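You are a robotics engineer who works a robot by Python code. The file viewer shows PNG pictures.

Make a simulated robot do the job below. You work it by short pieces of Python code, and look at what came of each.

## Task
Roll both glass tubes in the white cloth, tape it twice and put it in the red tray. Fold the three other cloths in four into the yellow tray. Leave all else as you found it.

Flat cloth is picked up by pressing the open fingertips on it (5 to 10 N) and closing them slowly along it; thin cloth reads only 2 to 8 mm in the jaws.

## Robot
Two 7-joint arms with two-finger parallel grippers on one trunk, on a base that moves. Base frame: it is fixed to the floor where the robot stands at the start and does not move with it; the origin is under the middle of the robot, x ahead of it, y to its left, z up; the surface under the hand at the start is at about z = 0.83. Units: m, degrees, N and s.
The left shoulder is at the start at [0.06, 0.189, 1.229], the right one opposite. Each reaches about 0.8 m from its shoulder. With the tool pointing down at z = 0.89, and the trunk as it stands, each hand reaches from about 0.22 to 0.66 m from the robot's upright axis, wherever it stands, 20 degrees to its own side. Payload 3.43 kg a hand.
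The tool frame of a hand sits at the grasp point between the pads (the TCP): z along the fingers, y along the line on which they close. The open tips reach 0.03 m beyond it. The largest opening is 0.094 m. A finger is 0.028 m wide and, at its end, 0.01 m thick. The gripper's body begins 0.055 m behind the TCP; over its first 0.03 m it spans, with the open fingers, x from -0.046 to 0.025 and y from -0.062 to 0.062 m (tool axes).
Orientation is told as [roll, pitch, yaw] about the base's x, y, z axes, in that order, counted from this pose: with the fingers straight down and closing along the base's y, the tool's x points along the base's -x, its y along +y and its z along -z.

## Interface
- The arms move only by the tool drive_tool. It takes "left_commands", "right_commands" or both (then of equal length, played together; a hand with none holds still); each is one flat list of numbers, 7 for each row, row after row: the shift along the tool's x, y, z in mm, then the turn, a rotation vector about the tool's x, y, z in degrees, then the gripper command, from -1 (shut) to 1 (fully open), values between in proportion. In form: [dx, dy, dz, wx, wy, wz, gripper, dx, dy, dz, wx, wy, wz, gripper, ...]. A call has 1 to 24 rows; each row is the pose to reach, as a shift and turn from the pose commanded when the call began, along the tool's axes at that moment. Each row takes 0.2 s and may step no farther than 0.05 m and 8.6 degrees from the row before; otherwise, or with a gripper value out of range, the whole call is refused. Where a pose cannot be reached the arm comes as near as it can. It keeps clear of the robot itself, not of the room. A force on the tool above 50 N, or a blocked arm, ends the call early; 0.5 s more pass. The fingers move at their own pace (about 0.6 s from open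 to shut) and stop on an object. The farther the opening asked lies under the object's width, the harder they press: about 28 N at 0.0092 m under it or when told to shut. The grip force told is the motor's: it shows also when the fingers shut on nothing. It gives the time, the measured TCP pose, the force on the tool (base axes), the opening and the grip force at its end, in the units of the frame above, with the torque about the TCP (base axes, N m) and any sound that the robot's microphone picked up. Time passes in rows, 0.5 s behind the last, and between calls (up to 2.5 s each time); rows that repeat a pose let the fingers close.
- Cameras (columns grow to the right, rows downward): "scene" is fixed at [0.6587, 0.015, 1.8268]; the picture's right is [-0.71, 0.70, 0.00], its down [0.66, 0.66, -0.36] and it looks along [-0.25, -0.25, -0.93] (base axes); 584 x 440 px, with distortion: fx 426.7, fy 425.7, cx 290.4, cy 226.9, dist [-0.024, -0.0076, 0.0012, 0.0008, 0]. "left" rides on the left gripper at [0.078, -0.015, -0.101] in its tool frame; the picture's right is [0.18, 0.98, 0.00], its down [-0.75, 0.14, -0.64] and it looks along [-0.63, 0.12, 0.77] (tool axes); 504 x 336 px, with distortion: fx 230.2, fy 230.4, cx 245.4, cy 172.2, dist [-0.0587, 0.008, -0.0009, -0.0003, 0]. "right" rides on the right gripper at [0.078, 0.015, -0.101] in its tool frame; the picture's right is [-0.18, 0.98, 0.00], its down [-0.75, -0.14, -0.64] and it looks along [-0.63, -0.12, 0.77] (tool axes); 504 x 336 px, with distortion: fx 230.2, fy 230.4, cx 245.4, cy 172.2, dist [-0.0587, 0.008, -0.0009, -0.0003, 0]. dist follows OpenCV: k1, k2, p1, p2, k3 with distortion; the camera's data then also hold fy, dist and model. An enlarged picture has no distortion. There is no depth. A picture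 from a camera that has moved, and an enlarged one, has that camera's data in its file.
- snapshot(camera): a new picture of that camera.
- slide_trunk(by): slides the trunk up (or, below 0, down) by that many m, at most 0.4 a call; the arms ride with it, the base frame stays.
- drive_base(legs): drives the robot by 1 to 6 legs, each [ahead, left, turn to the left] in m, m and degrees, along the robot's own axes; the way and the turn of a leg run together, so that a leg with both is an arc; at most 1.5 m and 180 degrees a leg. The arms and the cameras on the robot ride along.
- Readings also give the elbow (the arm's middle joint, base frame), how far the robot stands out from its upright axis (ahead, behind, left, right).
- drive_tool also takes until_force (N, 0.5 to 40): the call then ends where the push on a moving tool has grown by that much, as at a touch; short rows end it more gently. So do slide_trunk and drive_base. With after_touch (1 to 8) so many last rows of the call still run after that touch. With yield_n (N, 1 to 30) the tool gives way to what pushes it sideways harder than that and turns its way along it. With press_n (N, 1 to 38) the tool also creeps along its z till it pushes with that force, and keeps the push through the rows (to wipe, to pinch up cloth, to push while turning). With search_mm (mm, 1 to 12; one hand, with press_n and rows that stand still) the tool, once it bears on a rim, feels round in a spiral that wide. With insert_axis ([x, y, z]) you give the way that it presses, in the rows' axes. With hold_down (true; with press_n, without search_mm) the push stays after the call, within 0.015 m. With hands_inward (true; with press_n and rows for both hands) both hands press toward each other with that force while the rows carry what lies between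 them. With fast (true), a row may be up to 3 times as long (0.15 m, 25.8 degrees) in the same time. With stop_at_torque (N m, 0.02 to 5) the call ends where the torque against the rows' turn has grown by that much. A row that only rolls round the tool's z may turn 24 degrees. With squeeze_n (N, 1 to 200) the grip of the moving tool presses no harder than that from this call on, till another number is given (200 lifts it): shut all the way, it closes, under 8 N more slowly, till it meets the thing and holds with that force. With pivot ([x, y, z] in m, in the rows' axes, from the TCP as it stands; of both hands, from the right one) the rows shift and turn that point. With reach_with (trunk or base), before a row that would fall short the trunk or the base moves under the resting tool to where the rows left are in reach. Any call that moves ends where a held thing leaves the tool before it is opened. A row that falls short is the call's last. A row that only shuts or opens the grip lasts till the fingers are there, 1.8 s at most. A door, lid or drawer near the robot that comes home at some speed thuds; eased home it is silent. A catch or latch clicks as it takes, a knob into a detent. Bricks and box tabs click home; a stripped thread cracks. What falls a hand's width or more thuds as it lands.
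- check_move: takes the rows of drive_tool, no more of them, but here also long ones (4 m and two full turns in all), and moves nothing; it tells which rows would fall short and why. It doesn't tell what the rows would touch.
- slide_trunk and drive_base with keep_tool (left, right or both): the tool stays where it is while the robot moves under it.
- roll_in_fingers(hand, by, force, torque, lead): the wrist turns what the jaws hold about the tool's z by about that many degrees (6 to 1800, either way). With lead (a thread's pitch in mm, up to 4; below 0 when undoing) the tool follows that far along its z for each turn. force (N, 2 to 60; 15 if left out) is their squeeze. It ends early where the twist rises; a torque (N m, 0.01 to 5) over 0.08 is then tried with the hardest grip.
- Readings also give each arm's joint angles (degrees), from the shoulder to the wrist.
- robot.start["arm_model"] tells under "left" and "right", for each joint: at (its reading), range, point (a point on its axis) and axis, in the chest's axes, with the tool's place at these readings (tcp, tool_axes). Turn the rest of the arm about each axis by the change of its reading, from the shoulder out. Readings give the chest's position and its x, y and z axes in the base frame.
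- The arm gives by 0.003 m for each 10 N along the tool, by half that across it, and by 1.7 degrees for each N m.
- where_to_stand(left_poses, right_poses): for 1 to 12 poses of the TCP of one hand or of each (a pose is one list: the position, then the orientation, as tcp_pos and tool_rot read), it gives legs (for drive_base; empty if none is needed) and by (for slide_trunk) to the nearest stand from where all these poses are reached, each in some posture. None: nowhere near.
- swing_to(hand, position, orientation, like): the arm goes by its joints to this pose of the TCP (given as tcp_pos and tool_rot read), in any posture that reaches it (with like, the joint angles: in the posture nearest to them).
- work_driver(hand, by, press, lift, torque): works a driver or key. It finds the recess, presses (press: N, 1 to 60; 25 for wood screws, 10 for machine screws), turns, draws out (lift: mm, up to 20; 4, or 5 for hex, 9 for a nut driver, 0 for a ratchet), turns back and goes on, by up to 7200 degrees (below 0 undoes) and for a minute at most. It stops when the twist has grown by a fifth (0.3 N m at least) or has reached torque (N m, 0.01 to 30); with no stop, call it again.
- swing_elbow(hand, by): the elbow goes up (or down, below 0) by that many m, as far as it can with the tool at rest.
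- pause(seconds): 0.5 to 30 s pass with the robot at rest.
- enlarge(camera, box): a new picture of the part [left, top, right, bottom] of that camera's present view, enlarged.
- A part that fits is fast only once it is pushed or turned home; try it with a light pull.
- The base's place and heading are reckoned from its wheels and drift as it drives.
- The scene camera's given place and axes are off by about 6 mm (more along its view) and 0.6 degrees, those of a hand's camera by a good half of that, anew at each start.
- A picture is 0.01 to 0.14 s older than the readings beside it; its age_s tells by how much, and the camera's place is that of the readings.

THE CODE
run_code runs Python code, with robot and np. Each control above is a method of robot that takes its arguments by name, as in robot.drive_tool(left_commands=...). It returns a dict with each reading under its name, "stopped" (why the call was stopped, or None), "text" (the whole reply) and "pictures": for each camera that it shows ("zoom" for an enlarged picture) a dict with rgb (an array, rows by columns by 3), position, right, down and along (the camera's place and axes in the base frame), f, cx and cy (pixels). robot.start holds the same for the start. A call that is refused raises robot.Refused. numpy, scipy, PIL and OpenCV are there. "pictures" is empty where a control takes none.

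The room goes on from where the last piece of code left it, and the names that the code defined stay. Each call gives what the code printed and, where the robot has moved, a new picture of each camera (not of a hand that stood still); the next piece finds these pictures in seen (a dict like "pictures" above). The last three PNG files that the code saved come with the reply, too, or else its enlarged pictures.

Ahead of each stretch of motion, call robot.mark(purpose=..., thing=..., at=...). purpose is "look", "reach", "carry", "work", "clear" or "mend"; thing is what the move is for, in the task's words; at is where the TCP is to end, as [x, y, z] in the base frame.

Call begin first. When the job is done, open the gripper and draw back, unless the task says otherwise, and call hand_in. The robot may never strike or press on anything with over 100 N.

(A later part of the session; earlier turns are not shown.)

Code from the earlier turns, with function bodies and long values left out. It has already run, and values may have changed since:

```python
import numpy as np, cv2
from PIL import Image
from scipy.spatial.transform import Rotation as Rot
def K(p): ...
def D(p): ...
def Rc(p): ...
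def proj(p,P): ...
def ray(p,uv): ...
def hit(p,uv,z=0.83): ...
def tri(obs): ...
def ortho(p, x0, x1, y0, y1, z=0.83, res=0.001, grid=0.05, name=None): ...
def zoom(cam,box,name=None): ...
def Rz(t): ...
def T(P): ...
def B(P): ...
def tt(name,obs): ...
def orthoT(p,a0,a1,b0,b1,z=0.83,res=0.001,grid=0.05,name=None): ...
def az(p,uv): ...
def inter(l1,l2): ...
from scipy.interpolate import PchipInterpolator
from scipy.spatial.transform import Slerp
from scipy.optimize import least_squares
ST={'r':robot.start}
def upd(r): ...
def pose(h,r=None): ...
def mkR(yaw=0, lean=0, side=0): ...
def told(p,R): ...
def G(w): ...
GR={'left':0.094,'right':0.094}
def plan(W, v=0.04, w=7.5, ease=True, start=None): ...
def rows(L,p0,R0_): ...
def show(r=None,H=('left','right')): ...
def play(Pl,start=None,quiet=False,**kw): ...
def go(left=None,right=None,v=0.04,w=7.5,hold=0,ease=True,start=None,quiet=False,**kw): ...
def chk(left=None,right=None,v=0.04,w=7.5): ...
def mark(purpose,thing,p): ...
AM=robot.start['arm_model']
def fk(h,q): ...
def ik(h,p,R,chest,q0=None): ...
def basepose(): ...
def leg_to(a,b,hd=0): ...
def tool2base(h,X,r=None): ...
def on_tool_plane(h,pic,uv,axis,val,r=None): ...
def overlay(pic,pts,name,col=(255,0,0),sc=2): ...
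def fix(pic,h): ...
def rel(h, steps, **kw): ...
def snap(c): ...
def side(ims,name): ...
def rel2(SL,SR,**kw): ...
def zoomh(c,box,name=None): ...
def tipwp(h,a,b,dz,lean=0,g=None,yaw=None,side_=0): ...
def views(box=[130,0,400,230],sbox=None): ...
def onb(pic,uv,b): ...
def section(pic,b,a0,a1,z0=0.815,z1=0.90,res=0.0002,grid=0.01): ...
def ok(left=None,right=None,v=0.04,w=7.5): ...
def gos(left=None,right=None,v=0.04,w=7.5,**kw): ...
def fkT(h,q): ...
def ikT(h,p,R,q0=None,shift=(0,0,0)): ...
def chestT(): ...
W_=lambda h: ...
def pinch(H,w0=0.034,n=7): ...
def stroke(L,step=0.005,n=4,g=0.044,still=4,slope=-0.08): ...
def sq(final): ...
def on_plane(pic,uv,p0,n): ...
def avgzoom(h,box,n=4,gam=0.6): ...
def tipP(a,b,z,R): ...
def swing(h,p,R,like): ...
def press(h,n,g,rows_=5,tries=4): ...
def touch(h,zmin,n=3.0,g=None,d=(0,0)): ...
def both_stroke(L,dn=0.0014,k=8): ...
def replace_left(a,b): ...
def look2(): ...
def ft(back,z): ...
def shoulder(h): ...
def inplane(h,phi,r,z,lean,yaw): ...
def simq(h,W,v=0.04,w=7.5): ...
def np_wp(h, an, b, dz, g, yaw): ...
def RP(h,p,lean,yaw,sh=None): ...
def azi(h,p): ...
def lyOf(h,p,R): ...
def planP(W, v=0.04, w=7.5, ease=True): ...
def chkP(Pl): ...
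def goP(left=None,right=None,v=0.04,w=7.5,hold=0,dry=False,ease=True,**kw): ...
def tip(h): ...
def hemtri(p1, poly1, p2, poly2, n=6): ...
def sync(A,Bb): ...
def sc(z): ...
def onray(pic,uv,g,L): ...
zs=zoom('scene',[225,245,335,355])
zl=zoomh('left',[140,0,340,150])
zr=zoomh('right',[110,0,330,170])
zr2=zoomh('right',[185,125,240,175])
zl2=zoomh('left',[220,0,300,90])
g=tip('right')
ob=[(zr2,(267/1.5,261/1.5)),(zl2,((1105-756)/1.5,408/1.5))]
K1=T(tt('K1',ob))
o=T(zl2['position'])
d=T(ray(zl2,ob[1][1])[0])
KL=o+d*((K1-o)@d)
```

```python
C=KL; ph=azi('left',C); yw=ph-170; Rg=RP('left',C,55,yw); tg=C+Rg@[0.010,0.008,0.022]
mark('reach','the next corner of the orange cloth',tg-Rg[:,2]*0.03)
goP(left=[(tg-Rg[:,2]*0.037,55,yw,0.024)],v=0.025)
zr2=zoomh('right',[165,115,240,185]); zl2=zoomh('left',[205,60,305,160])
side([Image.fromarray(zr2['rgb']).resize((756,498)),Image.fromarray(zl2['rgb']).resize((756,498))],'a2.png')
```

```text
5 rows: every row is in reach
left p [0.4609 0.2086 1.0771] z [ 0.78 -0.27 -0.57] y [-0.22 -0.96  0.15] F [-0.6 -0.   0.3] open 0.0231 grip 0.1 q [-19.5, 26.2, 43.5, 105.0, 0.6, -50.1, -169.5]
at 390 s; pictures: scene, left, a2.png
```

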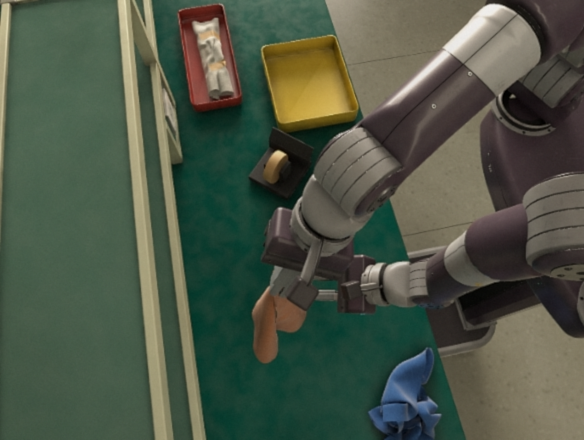

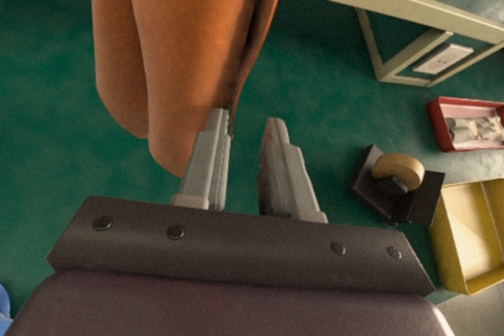

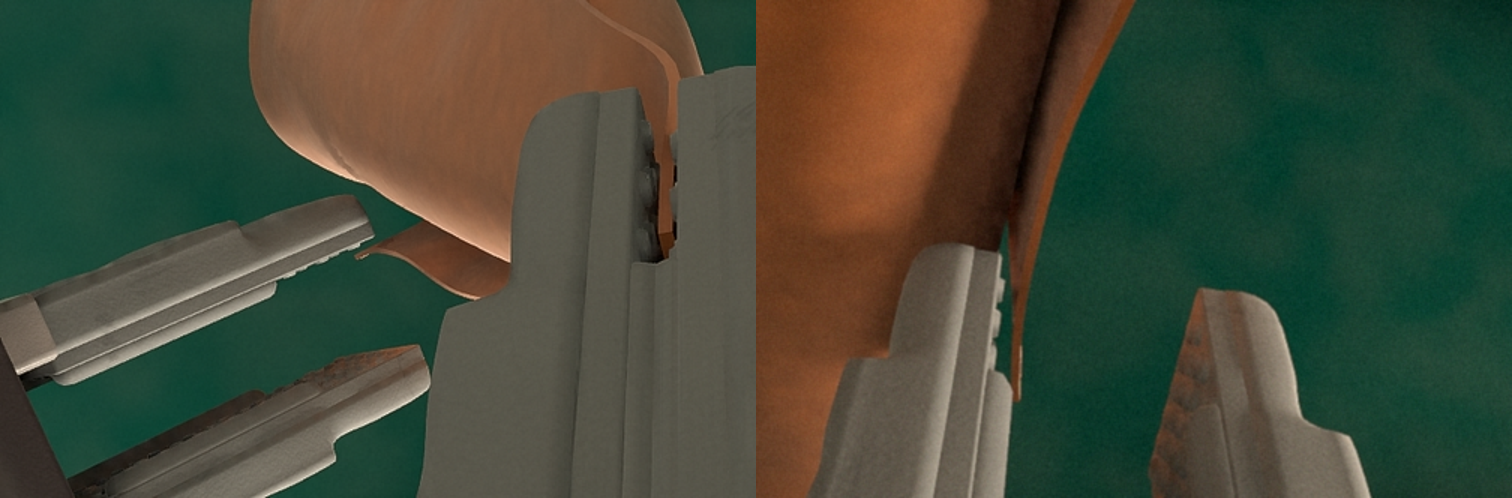

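```python
X=T(tt('K1',[ob[1],(zl2,((1017-756)/1.5,401/1.5))])); p,R=pose('left'); print(R.T@(X-p), R.T@(C-p))
print([R.T@(T(zl2['position'])+T(ray(zl2,((1017-756)/1.5,401/1.5))[0])*t-p) for t in (0.16,0.17,0.18)])
```

```text
K1 [0.4858 0.2069 1.0484] [array([2.8, 1.1]), array([-3.5, -1.2])]
[-0.0085 -0.0083  0.0362] [-0.0101 -0.0082  0.0446]
[array([-0.007 , -0.0077,  0.0335]), array([-0.0123, -0.0073,  0.0419]), array([-0.0176, -0.0069,  0.0504])]
at 390 s; pictures: none, as the robot has not moved
```

```python
st=[(R@[0,-0.0015,0.008],0.024),(R@[0,-0.002,0.018],0.024),(R@[0,-0.002,0.027],0.024),(R@[0,-0.002,0.032],0.024)]
rel('left',st)
z1=zoomh('left',[205,60,305,160]); z2=zoomh('right',[165,115,240,185])
side([Image.fromarray(z['rgb']).resize((756,498)) for z in (z2,z1)],'a1.png')
```

```text
left p [0.4853 0.2018 1.0582] z [ 0.78 -0.27 -0.57] y [-0.22 -0.96  0.15] F [-0.7  0.1  0.4] open 0.0231 grip 0.0 q [-19.2, 32.2, 42.1, 98.4, 0.3, -48.1, -169.5]
at 391 s; pictures: scene, left, a1.png
```

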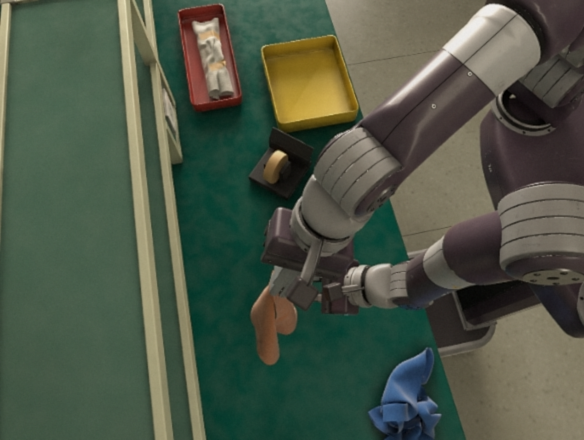

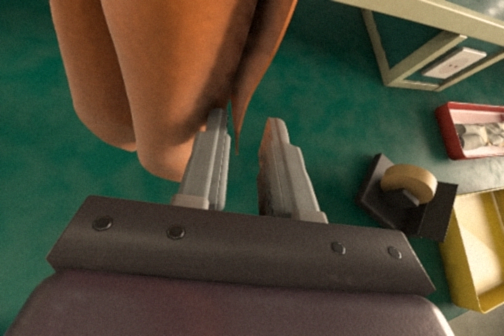

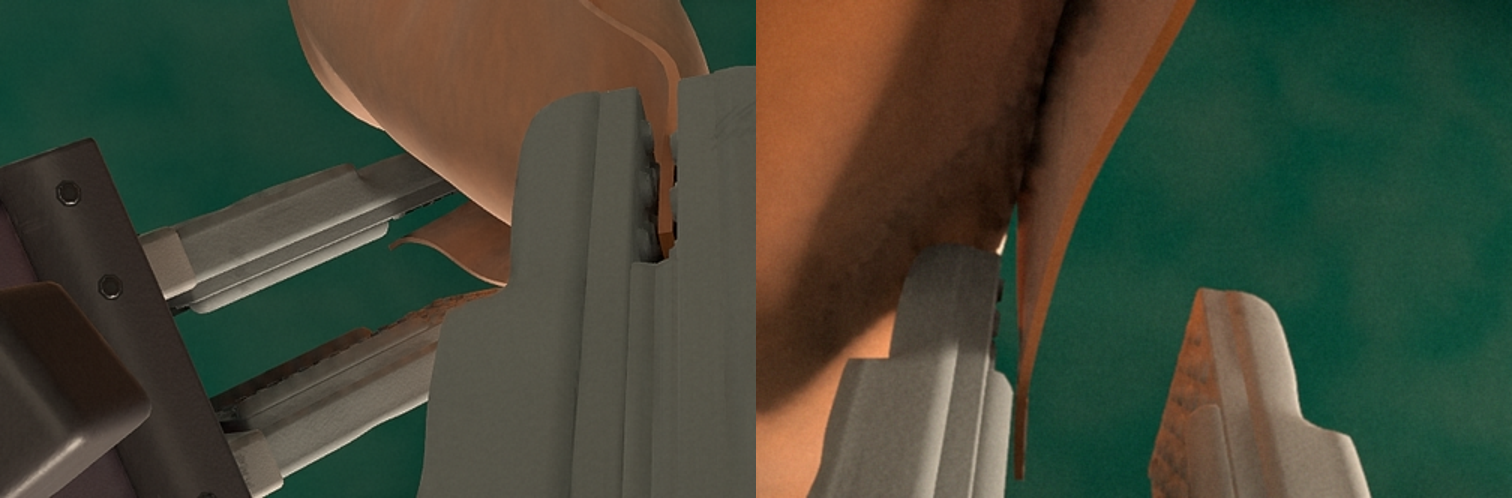

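```python
p,R=pose('left')
X=T(tt('K1',[(z2,(390/1.5,247/1.5)),(z1,((1020-756)/1.5,479/1.5))])); loc=R.T@(X-p); print(loc)
dz_=float(np.clip(loc[2]-0.008,0,0.012)); dx_=float(np.clip(loc[0]+0.010,-0.006,0.006)); print(dx_,dz_)
m=R@[dx_,-0.004,dz_]
r=rel('left',[(m*0.6,0.019),(m,0.012),(m,0.004),(m,0),(m,0)])
z1=zoomh('left',[205,60,305,160]); z2=zoomh('right',[165,115,240,185])
side([Image.fromarray(z['rgb']).resize((756,498)) for z in (z2,z1)],'a1.png')
```

```text
K1 [0.4949 0.2004 1.0401] [array([-3.8, -6.9]), array([13.5,  0.4])]
[-0.009  -0.0035  0.0181]
0.001037160495497352 0.010147033451672033
left p [0.4952 0.2031 1.0529] z [ 0.78 -0.27 -0.57] y [-0.22 -0.96  0.15] F [-0.5  0.2  0.3] open 0.0064 grip 6.6 q [-18.3, 34.1, 41.4, 96.2, -0.8, -47.0, -169.2]
at 398 s; pictures: scene, left, a1.png
```

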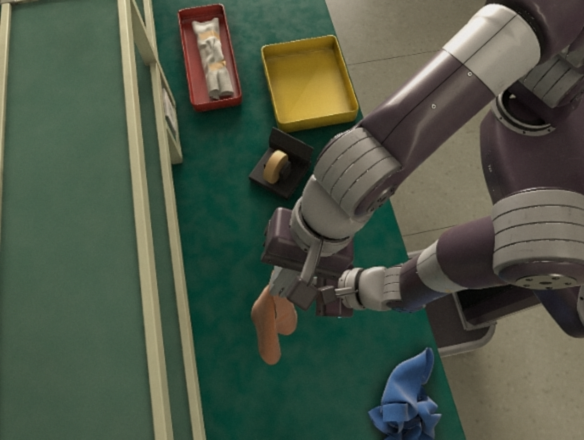

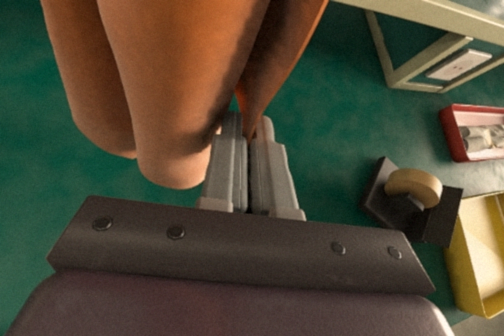

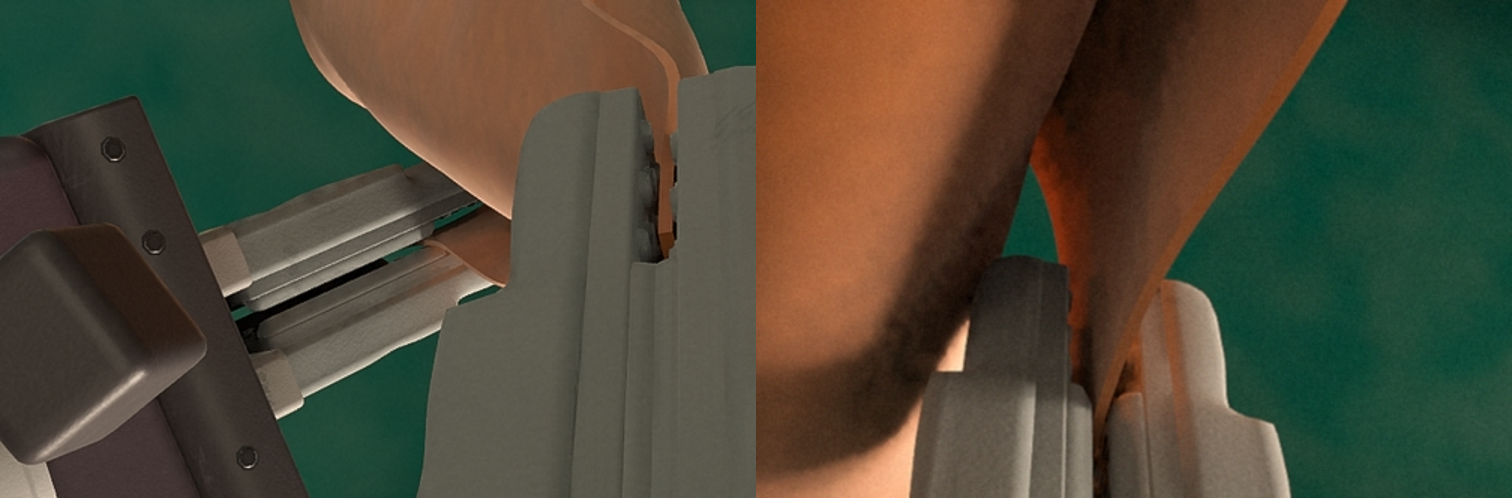

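```python
def ikW(h,tp,j567,q0):
    # arm joints for a fingertip place, with given wrist joints
    rg=np.array(AM[h]['range']); q0=np.array(q0,float)
    def f(x):
        p,R,_=fkT(h,np.r_[x,j567]); return np.r_[(p+R[:,2]*0.03-tp)*1000,(x-q0[:4])*0.01]
    s=least_squares(f,np.clip(q0[:4],rg[:4,0]+3,rg[:4,1]-3),bounds=(rg[:4,0]+2,rg[:4,1]-2)); q=np.r_[s.x,j567]
    return q,fkT(h,q)[1],np.linalg.norm(s.fun[:3])
def planJ(W,v=0.04,w=7.0,ease=True,verbose=False):
    # W: hand -> list of (tip, j5, j6, j7, opening)
    H=list(W); n=len(W[H[0]]); Q={}
    for h in H:
        q=ST['r'][h+'_joint angles']; L=[np.r_[tip(h),q[4:],GR[h]]]
        for wp in W[h]:
            x=L[-1].copy()
            if wp is not None:
                if wp[0] is not None: x[:3]=wp[0]
                for k in (1,2,3,4):
                    if wp[k] is not None: x[2+k]=wp[k]
            L.append(x)
        Q[h]=np.array(L)
    vs=np.broadcast_to(v,(n,))
    cost=[max(max(np.linalg.norm(Q[h][i+1,:3]-Q[h][i,:3])/vs[i],np.abs(Q[h][i+1,3:6]-Q[h][i,3:6]).sum()/w/1.5,0.05) for h in H) for i in range(n)]
    s=np.r_[0,np.cumsum(cost)]; ss=np.linspace(0,s[-1],max(30,int(s[-1]*3))); seg=np.clip(np.searchsorted(s,ss[1:])-1,0,n-1); c=np.diff(ss)*0.3; F={}
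    for h in H:
        f=PchipInterpolator(s,Q[h]); q=np.array(ST['r'][h+'_joint angles']); Rs=[]; qs=[]
        for x in ss:
            X=f(x); q,R,e=ikW(h,X[:3],X[3:6],q); Rs.append(R); qs.append(q)
            if e>1: print('ik off',h,X.round(3),round(e,1))
        E=Rot.from_matrix(Rs[0].T@pose(h)[1]).as_rotvec()
        rr=Rot.from_matrix([R@Rot.from_rotvec(E*max(0,1-x/s[1])).as_matrix() for R,x in zip(Rs,ss)]); X=f(ss); P=X[:,:3]-rr.as_matrix()[:,:,2]*0.03
        F[h]=(f,Slerp(ss,rr))
        c=np.maximum(c,np.linalg.norm(np.diff(P,axis=0),axis=1)/vs[seg]); c=np.maximum(c,np.degrees((rr[:-1].inv()*rr[1:]).magnitude())/w); c=np.maximum(c,np.abs(np.diff(X[:,6]))/0.035)
        if verbose:
            for x in s:
                i=np.argmin(abs(ss-x)); print(h,X[i,:3].round(3),qs[i].round(),'z',Rs[i][:,2].round(2),'x',Rs[i][:,0].round(2))
    C=np.r_[0,np.cumsum(c)]
    if ease and C[-1]>2: N=int(np.ceil(C[-1]+1.0)); st=np.ones(N); st[0]=0.55; st[-1]=0.45
    else: N=max(1,int(np.ceil(C[-1]))); st=np.ones(N)
    u=np.clip(np.interp(np.cumsum(st)/st.sum()*C[-1],C,ss),0,s[-1]); out={}
    for h in H:
        out[h]=[]
        for x in u:
            X=F[h][0](x); R=F[h][1](x).as_matrix(); out[h].append((X[:3]-R[:,2]*0.03,R,float(X[6])))
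    return out
WR=[((0.53,0.17,1.255),25,35,160,0),((0.50,0.09,1.235),60,26,164,0),((0.46,0.06,1.20),90,24,164,0)]
WL=[((0.46,0.20,1.065),-10,-40,-166,0),((0.45,0.25,1.13),-50,-27,-164,0),((0.46,0.275,1.20),-85,-24,-162,0)]
Pl=planJ({'left':WL,'right':WR},v=0.03,w=6,verbose=True); chkP(Pl)
```

```text
left [0.518 0.195 1.036] [ -18.   34.   41.   96.   -1.  -47. -169.] z [ 0.78 -0.27 -0.57] x [ 0.59 -0.01  0.81]
left [0.46  0.2   1.064] [ -17.   21.   42.  108.  -10.  -40. -166.] z [ 0.67 -0.33 -0.67] x [ 0.68 -0.09  0.73]
left [0.45 0.25 1.13] [  -4.    8.   37.  113.  -50.  -27. -164.] z [ 0.57 -0.39 -0.72] x [ 0.52 -0.51  0.68]
left [0.46  0.275 1.2  ] [   1.    0.   32.  112.  -85.  -24. -162.] z [ 0.57 -0.4  -0.72] x [ 0.1  -0.84  0.54]
right [0.536 0.24  1.26 ] [-27.  30.  10.  71.  -1.  45. 136.] z [ 0.38  0.18 -0.91] x [0.26 0.92 0.29]
right [0.53  0.171 1.255] [-14.  21.  13.  85.  24.  35. 160.] z [ 0.39  0.34 -0.86] x [0.86 0.21 0.47]
right [0.5   0.09  1.235] [ -2.  11.  18. 104.  60.  26. 164.] z [ 0.5   0.4  -0.77] x [ 0.79 -0.58  0.21]
right [0.46 0.06 1.2 ] [  3.   6.  22. 117.  90.  24. 164.] z [ 0.54  0.38 -0.75] x [ 0.41 -0.9  -0.16]
25 rows: every row is in reach
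at 398 s; pictures: scene
```

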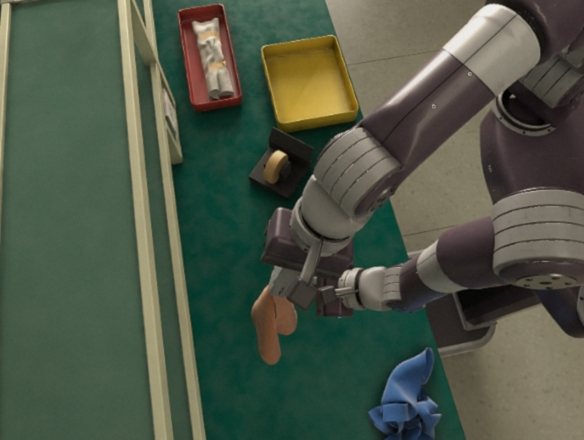

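```python
mark('work','spread the orange cloth by two corners',Pl['left'][-1][0])
r=play(Pl,squeeze_n=200)
```

```text
left p [0.4424 0.287  1.2219] z [ 0.56 -0.4  -0.73] y [-0.82 -0.38 -0.43] F [-0.5  0.   0. ] open 0.0064 grip 6.9 q [1.5, 7.4, 20.5, 119.8, -78.7, -24.6, -169.0]
right p [0.4438 0.048  1.2217] z [ 0.55  0.38 -0.74] y [-0.73 -0.22 -0.65] F [-0.5 -0.2  0.2] open 0.002 grip 28.8 q [2.6, -0.7, 34.8, 109.0, 86.6, 24.3, 167.7]
at 405 s; pictures: scene, right, left
```

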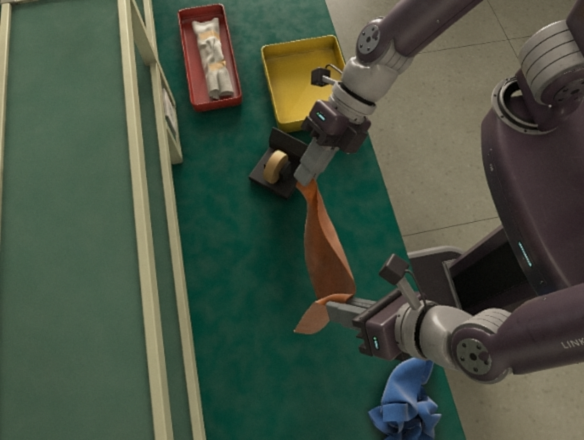

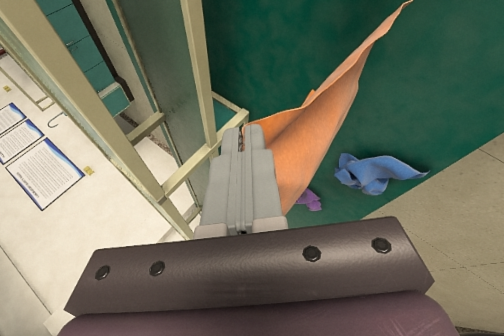

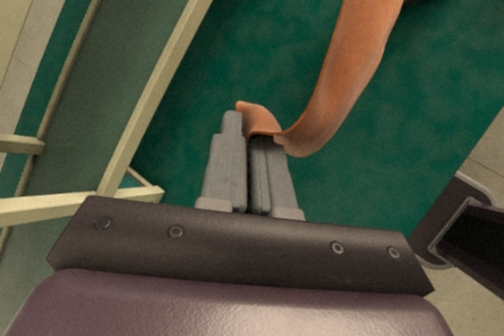

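```python
zs=zoom('scene',[240,160,400,350]); zl=zoomh('left',[170,0,440,190]); zr=zoomh('right',[200,0,460,230])
side([Image.fromarray(zr['rgb']).resize((756,498)),Image.fromarray(zl['rgb']).resize((756,498))],'a2.png')
Image.fromarray(zs['rgb']).resize((1168,886)).save('a1.png')
```

```text
at 406 s; pictures: a2.png, a1.png
```

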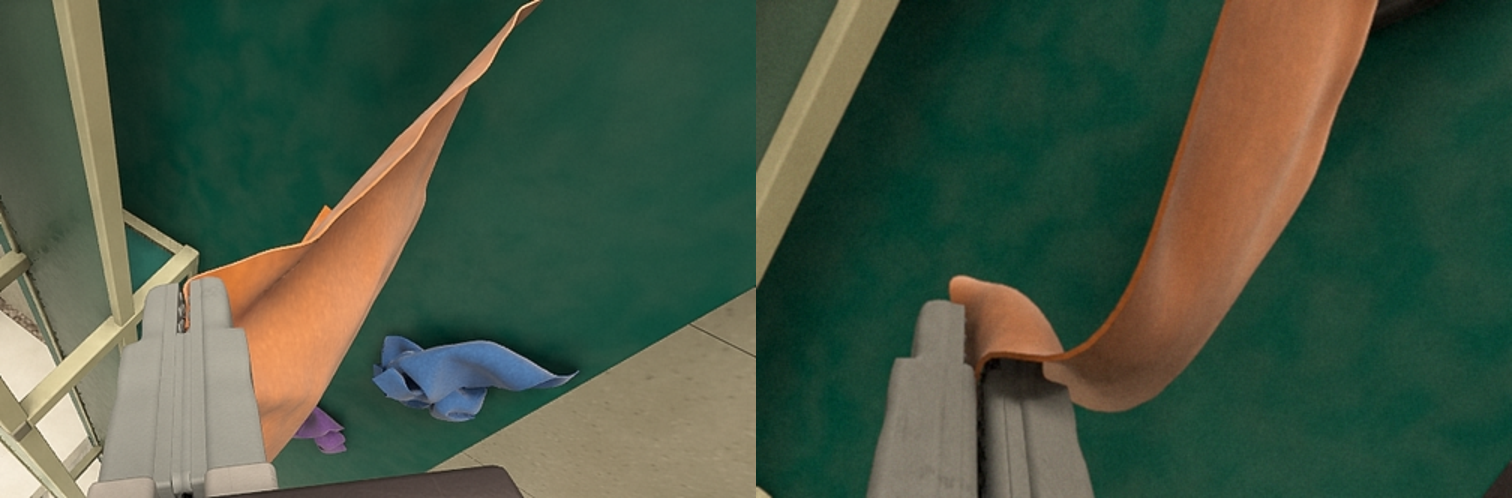

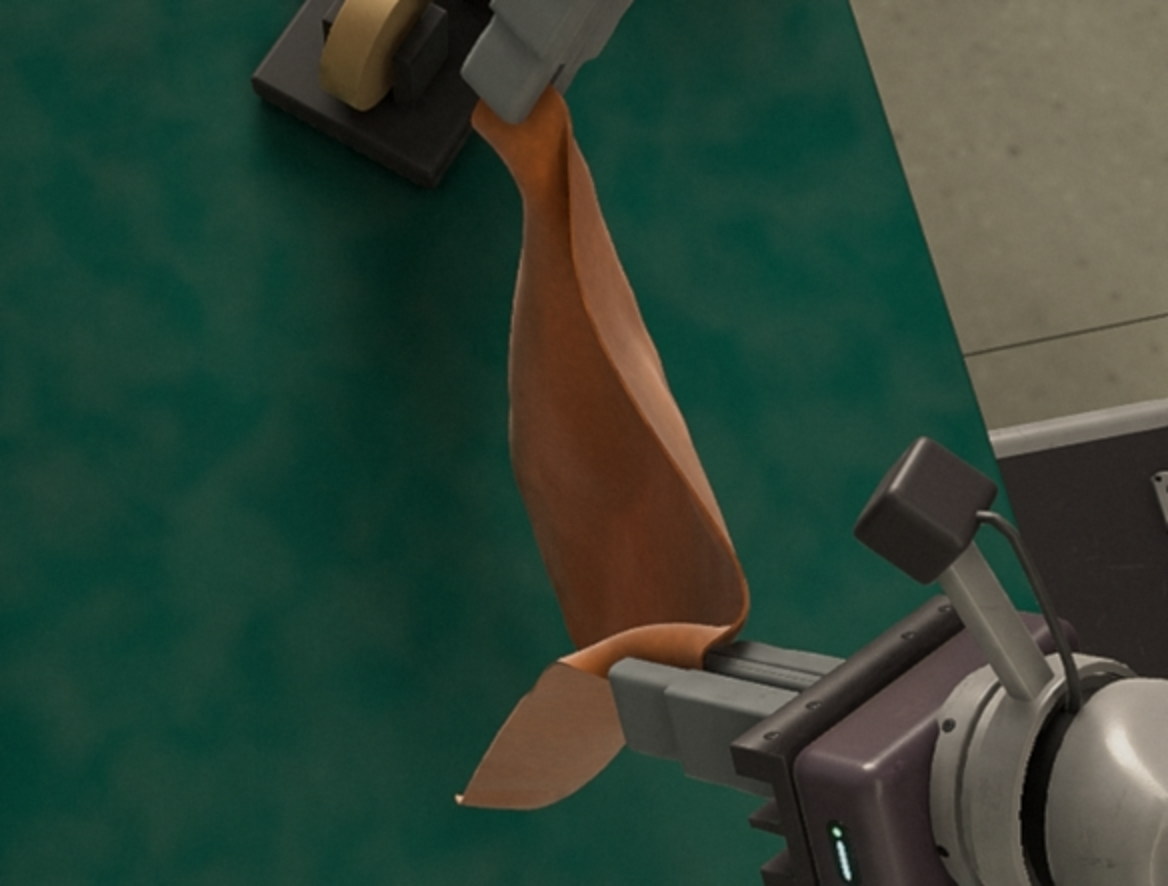

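```python
st=[0.3,0.65,0.9,1.0]
r=rel2([([0,0.017*k,0],0) for k in st],[([0,-0.013*k,0],0) for k in st])
print(tip('left'),tip('right'),np.linalg.norm(tip('left')-tip('right')))
```

```text
left p [0.442  0.3033 1.2217] z [ 0.56 -0.4  -0.73] y [-0.82 -0.38 -0.43] F [-0.2 -2.6  0. ] open 0.0066 grip 6.9 q [4.6, 8.0, 20.9, 119.6, -80.3, -26.4, -170.2]
right p [0.4433 0.0355 1.2215] z [ 0.54  0.39 -0.74] y [-0.73 -0.22 -0.65] F [-0.5  2.4  0.4] open 0.002 grip 27.3 q [4.9, 0.4, 34.0, 109.6, 87.0, 25.7, 165.3]
[0.4589 0.2914 1.1999] [0.4597 0.0471 1.1992] 0.2443147332134044
at 407 s; pictures: scene, right, left
```

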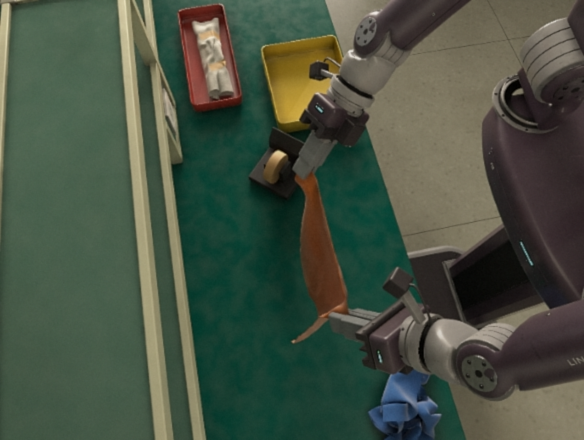

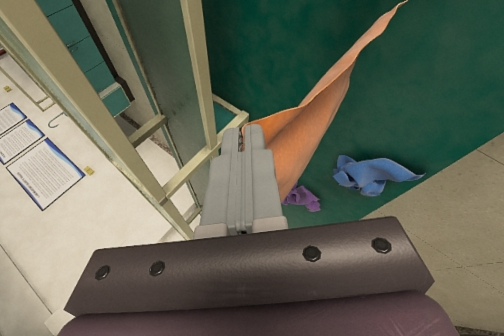

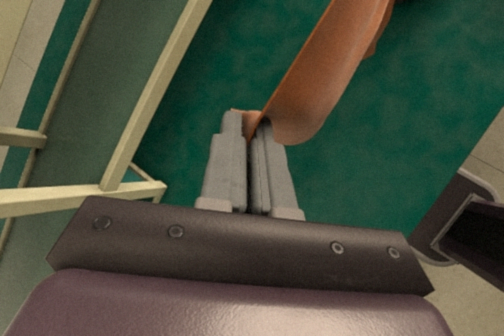

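```python
zs=zoom('scene',[240,155,400,355]); zl=zoomh('left',[170,0,440,190]); zr=zoomh('right',[200,0,460,230])
side([Image.fromarray(zr['rgb']).resize((756,498)),Image.fromarray(zl['rgb']).resize((756,498))],'a2.png')
Image.fromarray(zs['rgb']).resize((1168,886)).save('a1.png')
```

```text
at 409 s; pictures: a2.png, a1.png
```

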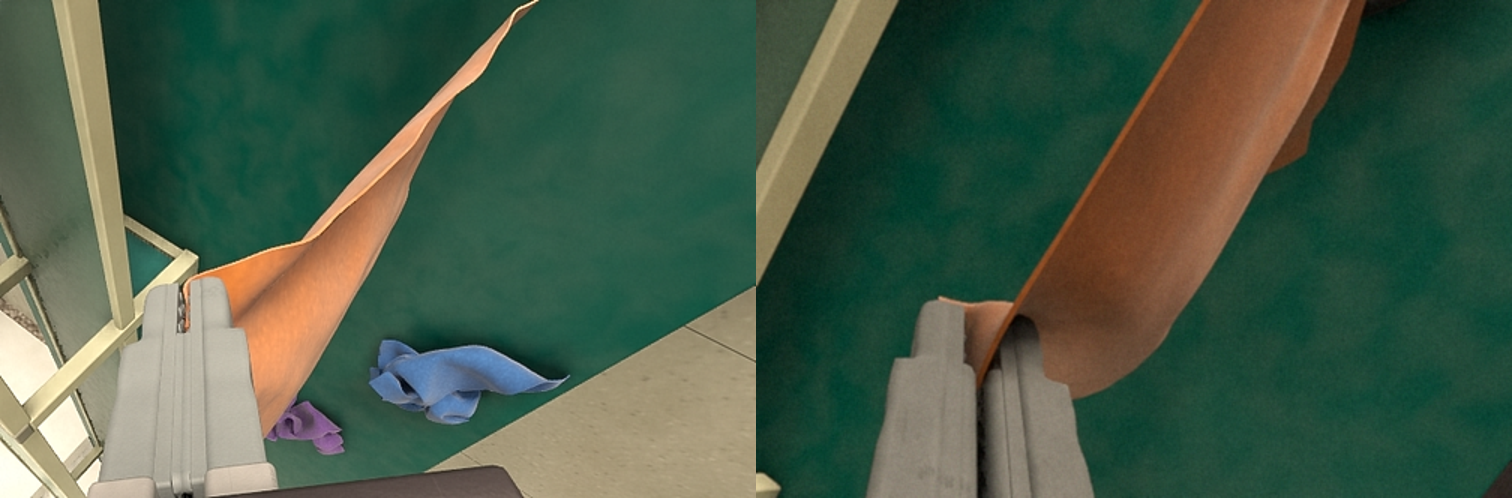

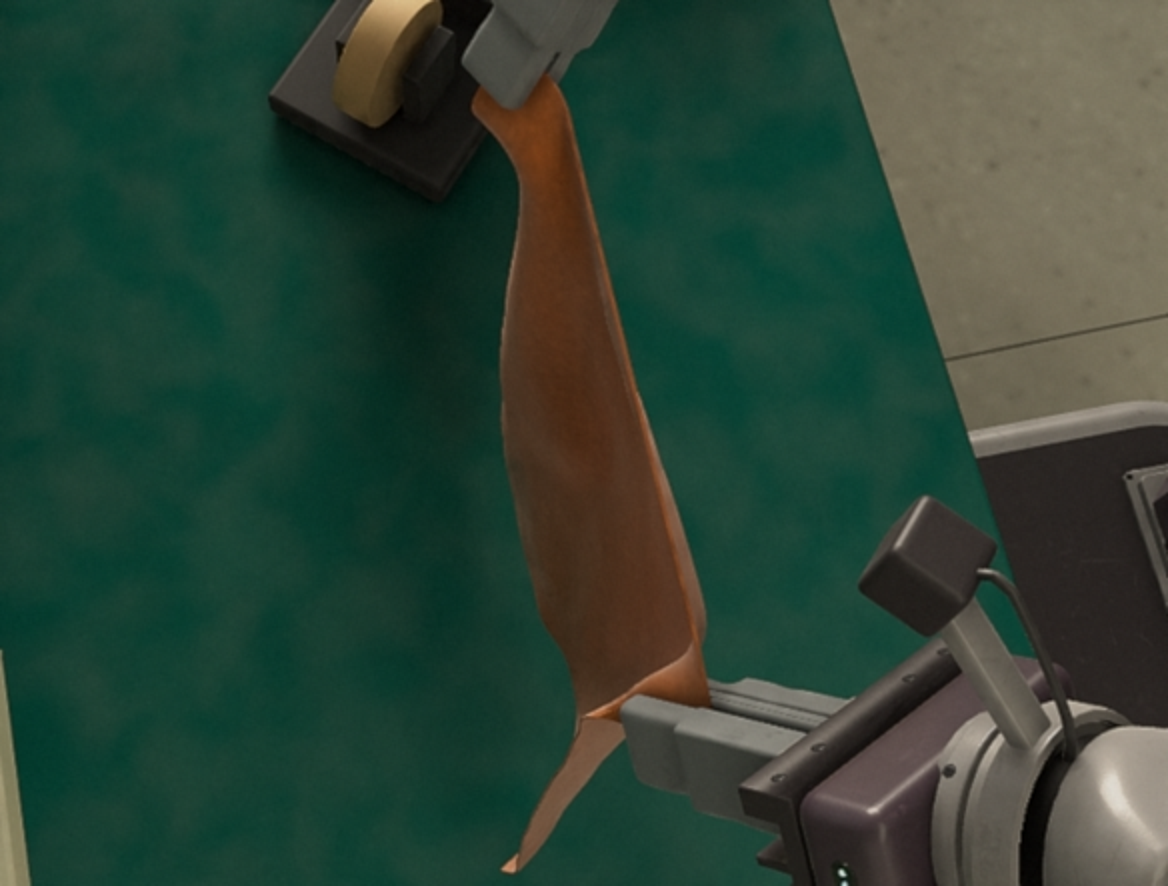

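```python
def j7for(h,tp,j5,j6,j7g):
    q,R,e=ikW(h,np.array(tp,float),[j5,j6,j7g],ST['r'][h+'_joint angles'])
    ang=np.degrees(np.arctan2(R[1,1],R[1,0])); ang=(ang+90)%180-90   # roll about z that puts the b axis in the pad plane
    best=None
    for s_ in (1,-1):
        R2=fkT(h,np.r_[q[:6],j7g+s_*ang])[1]
        if best is None or abs(R2[1,1])<best[0]: best=(abs(R2[1,1]),j7g+s_*ang)
    return float(np.clip(best[1],-166,166))
J56={'left':(-125,-21,-140),'right':(115,20,155)}
def wj(h,a,b,z,g=0): j5,j6,j7=J56[h]; return ((a,b,z),j5,j6,j7for(h,(a,b,z),j5,j6,j7),g)
bl,br=0.272,0.032
path=[(0.32,1.165),(0.40,1.09),(0.50,1.0),(0.575,0.95),(0.47,0.945),(0.39,0.90),(0.355,0.85)]
WL=[wj('left',a,bl,z+0.003) for a,z in path]; WR=[wj('right',a,br,z-0.003) for a,z in path]
Pl=planJ({'left':WL,'right':WR},v=0.035,w=6,verbose=True); chkP(Pl)
```

```text
left [0.459 0.291 1.2  ] [   4.    8.   21.  119.  -80.  -26. -170.] z [ 0.56 -0.4  -0.72] x [ 0.1  -0.84  0.54]
left [0.32  0.272 1.169] [  -4.   -3.   21.  133. -125.  -21. -139.] z [ 0.25 -0.31 -0.91] x [-0.08 -0.95  0.3 ]
left [0.403 0.272 1.09 ] [  -3.   20.   25.  111. -125.  -21. -140.] z [ 0.18 -0.31 -0.93] x [-0.06 -0.95  0.3 ]
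left [0.501 0.272 1.002] [  -2.   44.   24.   85. -125.  -21. -141.] z [ 0.22 -0.3  -0.93] x [-0.07 -0.95  0.3 ]
left [0.575 0.272 0.954] [  -2.   60.   20.   67. -125.  -21. -141.] z [ 0.32 -0.31 -0.9 ] x [-0.1  -0.95  0.29]
left [0.472 0.272 0.948] [  -3.   51.   25.   83. -125.  -21. -140.] z [ 0.13 -0.3  -0.94] x [-0.04 -0.95  0.3 ]
left [0.389 0.272 0.902] [  -3.   53.   29.   87. -125.  -21. -140.] z [-0.04 -0.29 -0.96] x [ 0.01 -0.96  0.29]
left [0.355 0.272 0.853] [  -3.   61.   30.   83. -125.  -21. -139.] z [-0.13 -0.29 -0.95] x [ 0.04 -0.96  0.28]
right [0.46  0.047 1.199] [  5.   1.  34. 109.  87.  26. 165.] z [ 0.55  0.38 -0.74] x [ 0.41 -0.9  -0.16]
right [0.32  0.032 1.163] [  5. -13.  33. 139. 115.  20. 149.] z [ 0.5   0.27 -0.82] x [ 0.14 -0.96 -0.23]
right [0.403 0.032 1.084] [  4.  11.  38. 115. 115.  20. 150.] z [ 0.42  0.28 -0.86] x [ 0.12 -0.96 -0.25]
right [0.501 0.032 0.996] [  3.  36.  38.  88. 115.  20. 151.] z [ 0.44  0.29 -0.85] x [ 0.13 -0.96 -0.25]
right [0.575 0.032 0.948] [  2.  54.  33.  69. 115.  20. 151.] z [ 0.52  0.29 -0.8 ] x [ 0.16 -0.96 -0.24]
right [0.472 0.032 0.942] [  3.  43.  39.  85. 115.  20. 150.] z [ 0.36  0.29 -0.89] x [ 0.11 -0.96 -0.27]
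right [0.389 0.032 0.896] [  4.  46.  43.  89. 115.  20. 150.] z [ 0.2   0.3  -0.93] x [ 0.06 -0.96 -0.29]
right [0.355 0.032 0.847] [  4.  54.  44.  85. 115.  20. 149.] z [ 0.12  0.3  -0.95] x [ 0.04 -0.95 -0.3 ]
24 rows: every row is in reach
at 410 s; pictures: scene
```

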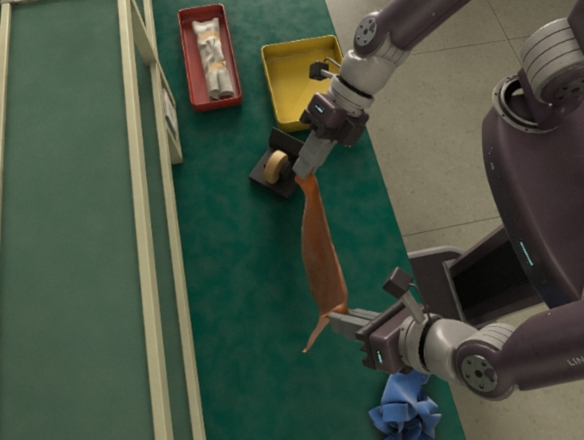

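```python
bl,br=0.274,0.031
WL=[wj('left',0.315,bl,1.173)]; WR=[wj('right',0.315,br,1.167)]
Pl=planJ({'left':WL,'right':WR},v=0.022,w=5)
if chkP(Pl):
    mark('carry','the orange cloth to the free table',Pl['left'][-1][0]); play(Pl)
```

```text
8 rows: every row is in reach
left p [0.3076 0.2843 1.1999] z [ 0.26 -0.31 -0.91] y [-0.96  0.   -0.28] F [-0.6 -0.2  0.1] open 0.0064 grip 6.7 q [-3.0, -2.9, 17.1, 136.4, -124.1, -21.2, -141.0]
right p [0.2999 0.0235 1.192 ] z [ 0.51  0.26 -0.82] y [-0.85  0.   -0.53] F [-0.4 -0.   0.4] open 0.002 grip 27.5 q [4.4, -15.1, 31.4, 141.6, 115.7, 19.5, 149.0]
at 413 s; pictures: scene, right, left
```

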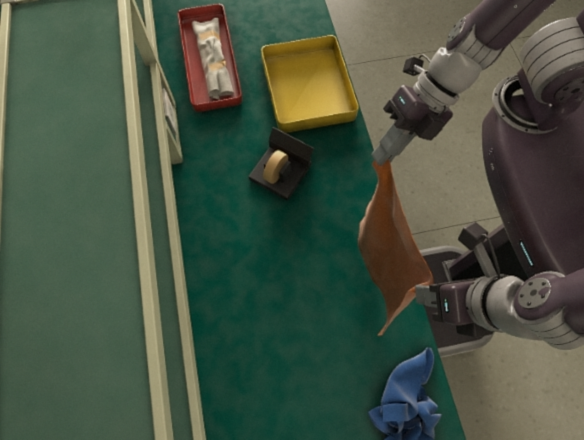

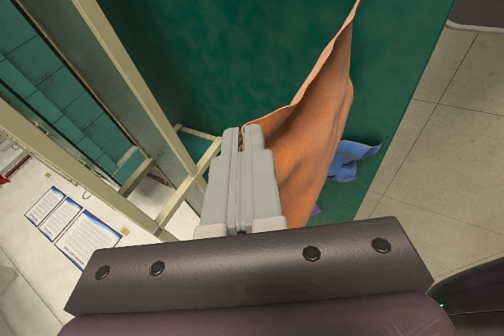

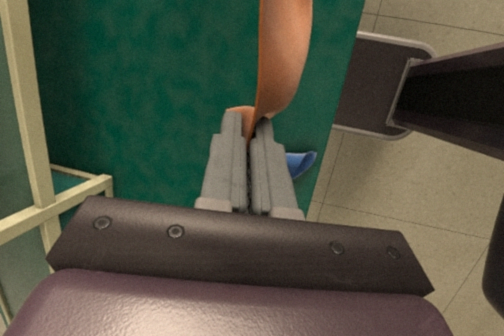

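```python
zs=zoom('scene',[290,140,460,350]); zl=snap('left'); zr=snap('right')
side([Image.fromarray(zr['rgb']).resize((756,498)),Image.fromarray(zl['rgb']).resize((756,498))],'a2.png')
Image.fromarray(zs['rgb']).resize((1168,886)).save('a1.png')
```

```text
at 415 s; pictures: a2.png, a1.png
```

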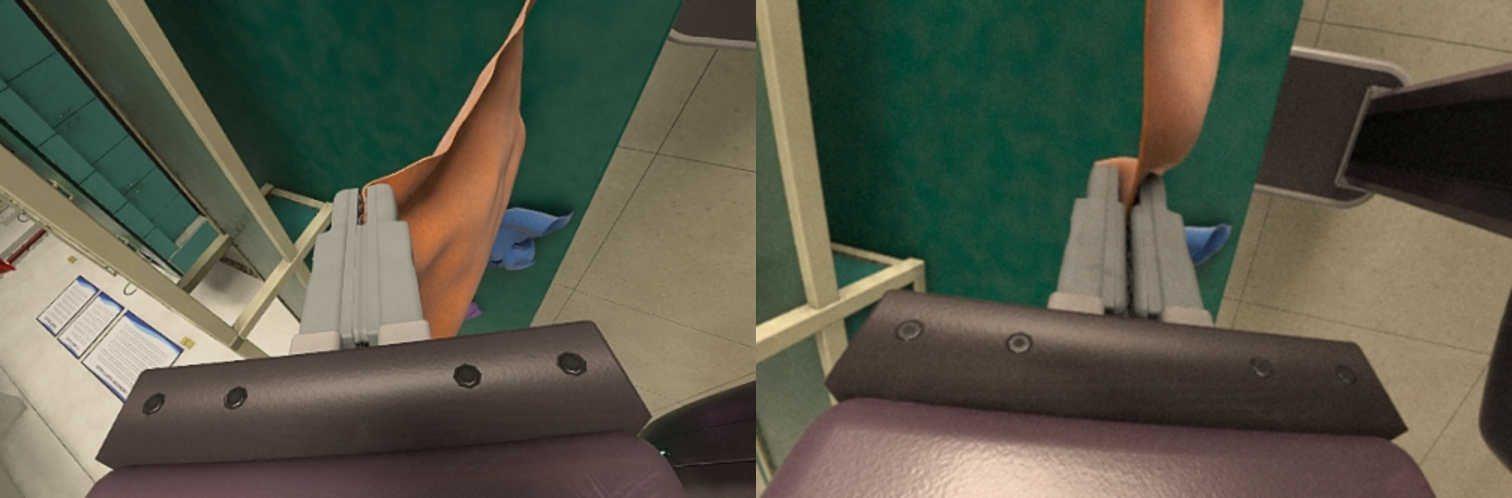

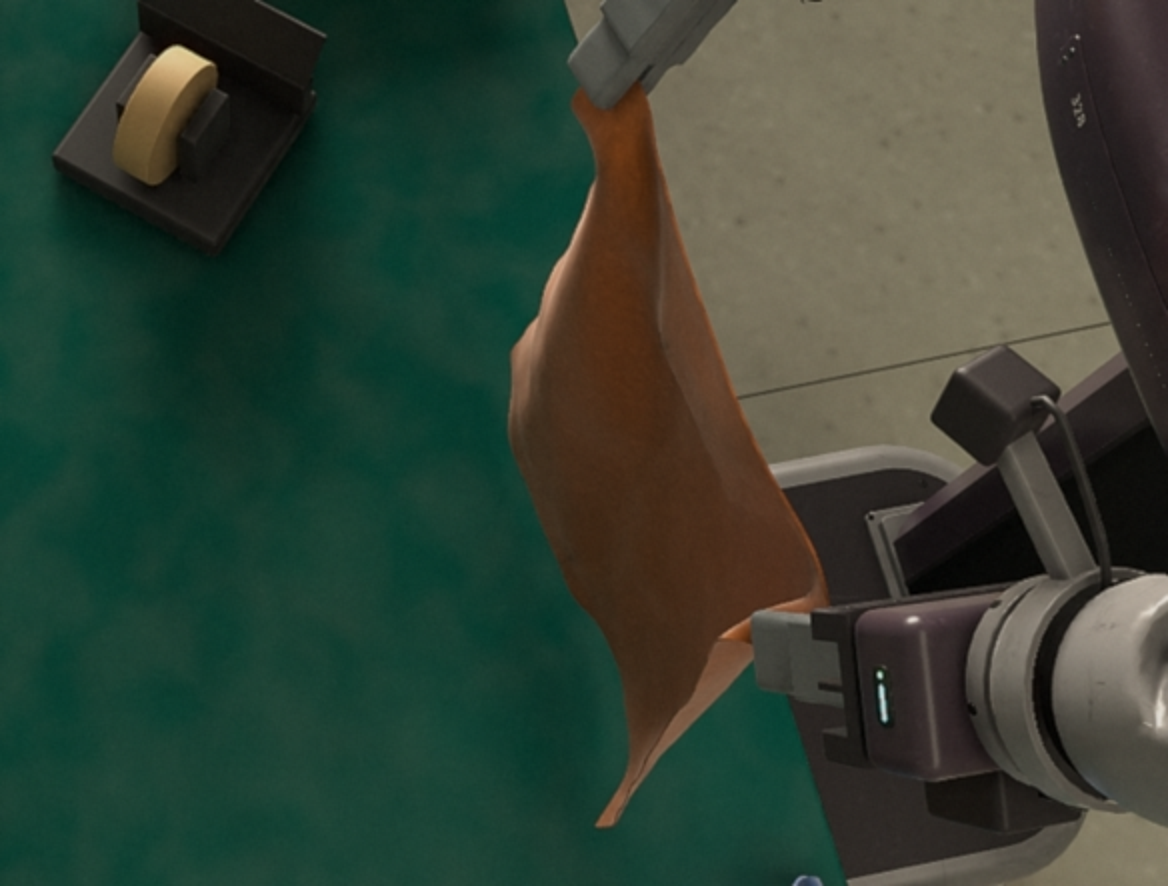

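```python
bl,br=0.275,0.030
path=[(0.36,1.125),(0.435,1.055),(0.515,0.985),(0.58,0.945)]
WL=[wj('left',a,bl,z+0.003) for a,z in path]; WR=[wj('right',a,br,z-0.003) for a,z in path]
Pl=planJ({'left':WL,'right':WR},v=0.028,w=5)
if chkP(Pl):
    mark('work','lay the orange cloth down',Pl['left'][-1][0]); play(Pl)
zs=zoom('scene',[215,170,415,370]); 
side([Image.fromarray(zs['rgb']),orthoT(sc(zs),0.25,0.65,-0.05,0.36,z=0.833,res=0.0006,grid=0.02)],'a1.png')
```

```text
14 rows: every row is in reach
left p [0.5716 0.2836 0.9755] z [ 0.32 -0.31 -0.9 ] y [-0.94  0.   -0.34] F [-0.3 -0.1  0.4] open 0.0064 grip 6.5 q [-1.6, 63.6, 14.6, 69.6, -123.4, -20.9, -143.2]
right p [0.5647 0.0211 0.9662] z [ 0.53  0.28 -0.8 ] y [-0.83 -0.01 -0.55] F [-0.5 -0.2  0.1] open 0.002 grip 27.8 q [2.5, 56.2, 29.6, 71.4, 118.1, 20.4, 147.5]
at 420 s; pictures: scene, right, left, a1.png
```

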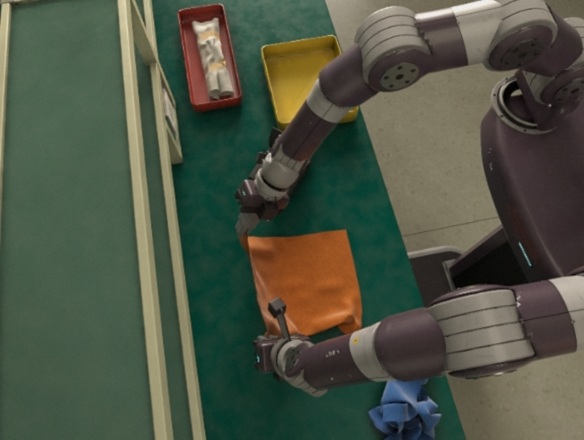

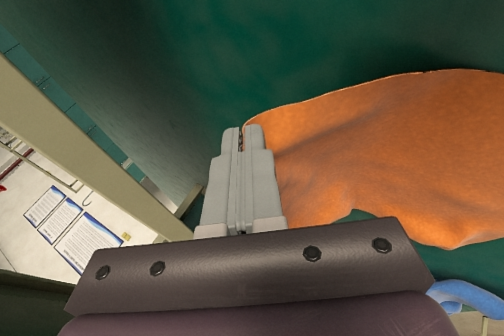

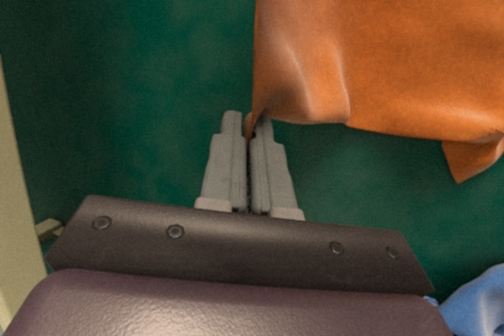

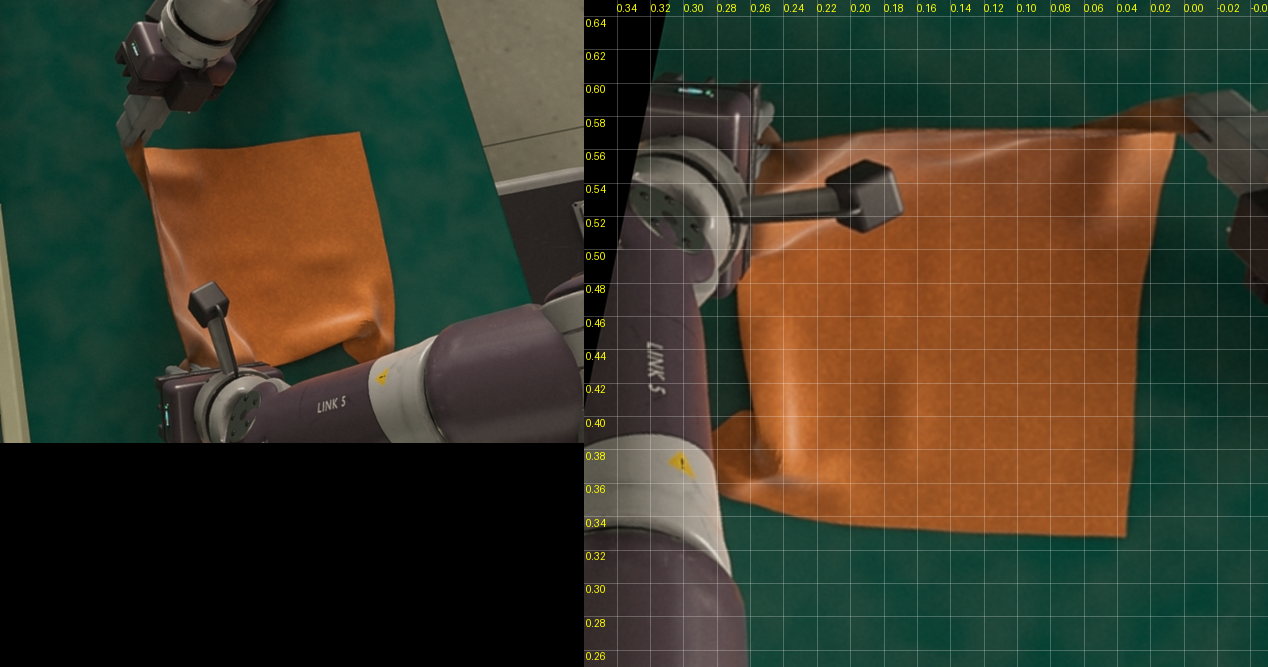

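```python
zl=zoomh('left',[290,40,504,200]); zr=zoomh('right',[300,150,504,290]); zs=zoom('scene',[280,280,380,360])
side([Image.fromarray(zr['rgb']).resize((756,498)),Image.fromarray(zl['rgb']).resize((756,498))],'a2.png')
Lp=snap('left')
side([Image.fromarray(zs['rgb']),orthoT(Lp,0.30,0.60,0.12,0.38,z=0.837,res=0.0005,grid=0.02)],'a1.png')
```

```text
at 420 s; pictures: a2.png, a1.png
```

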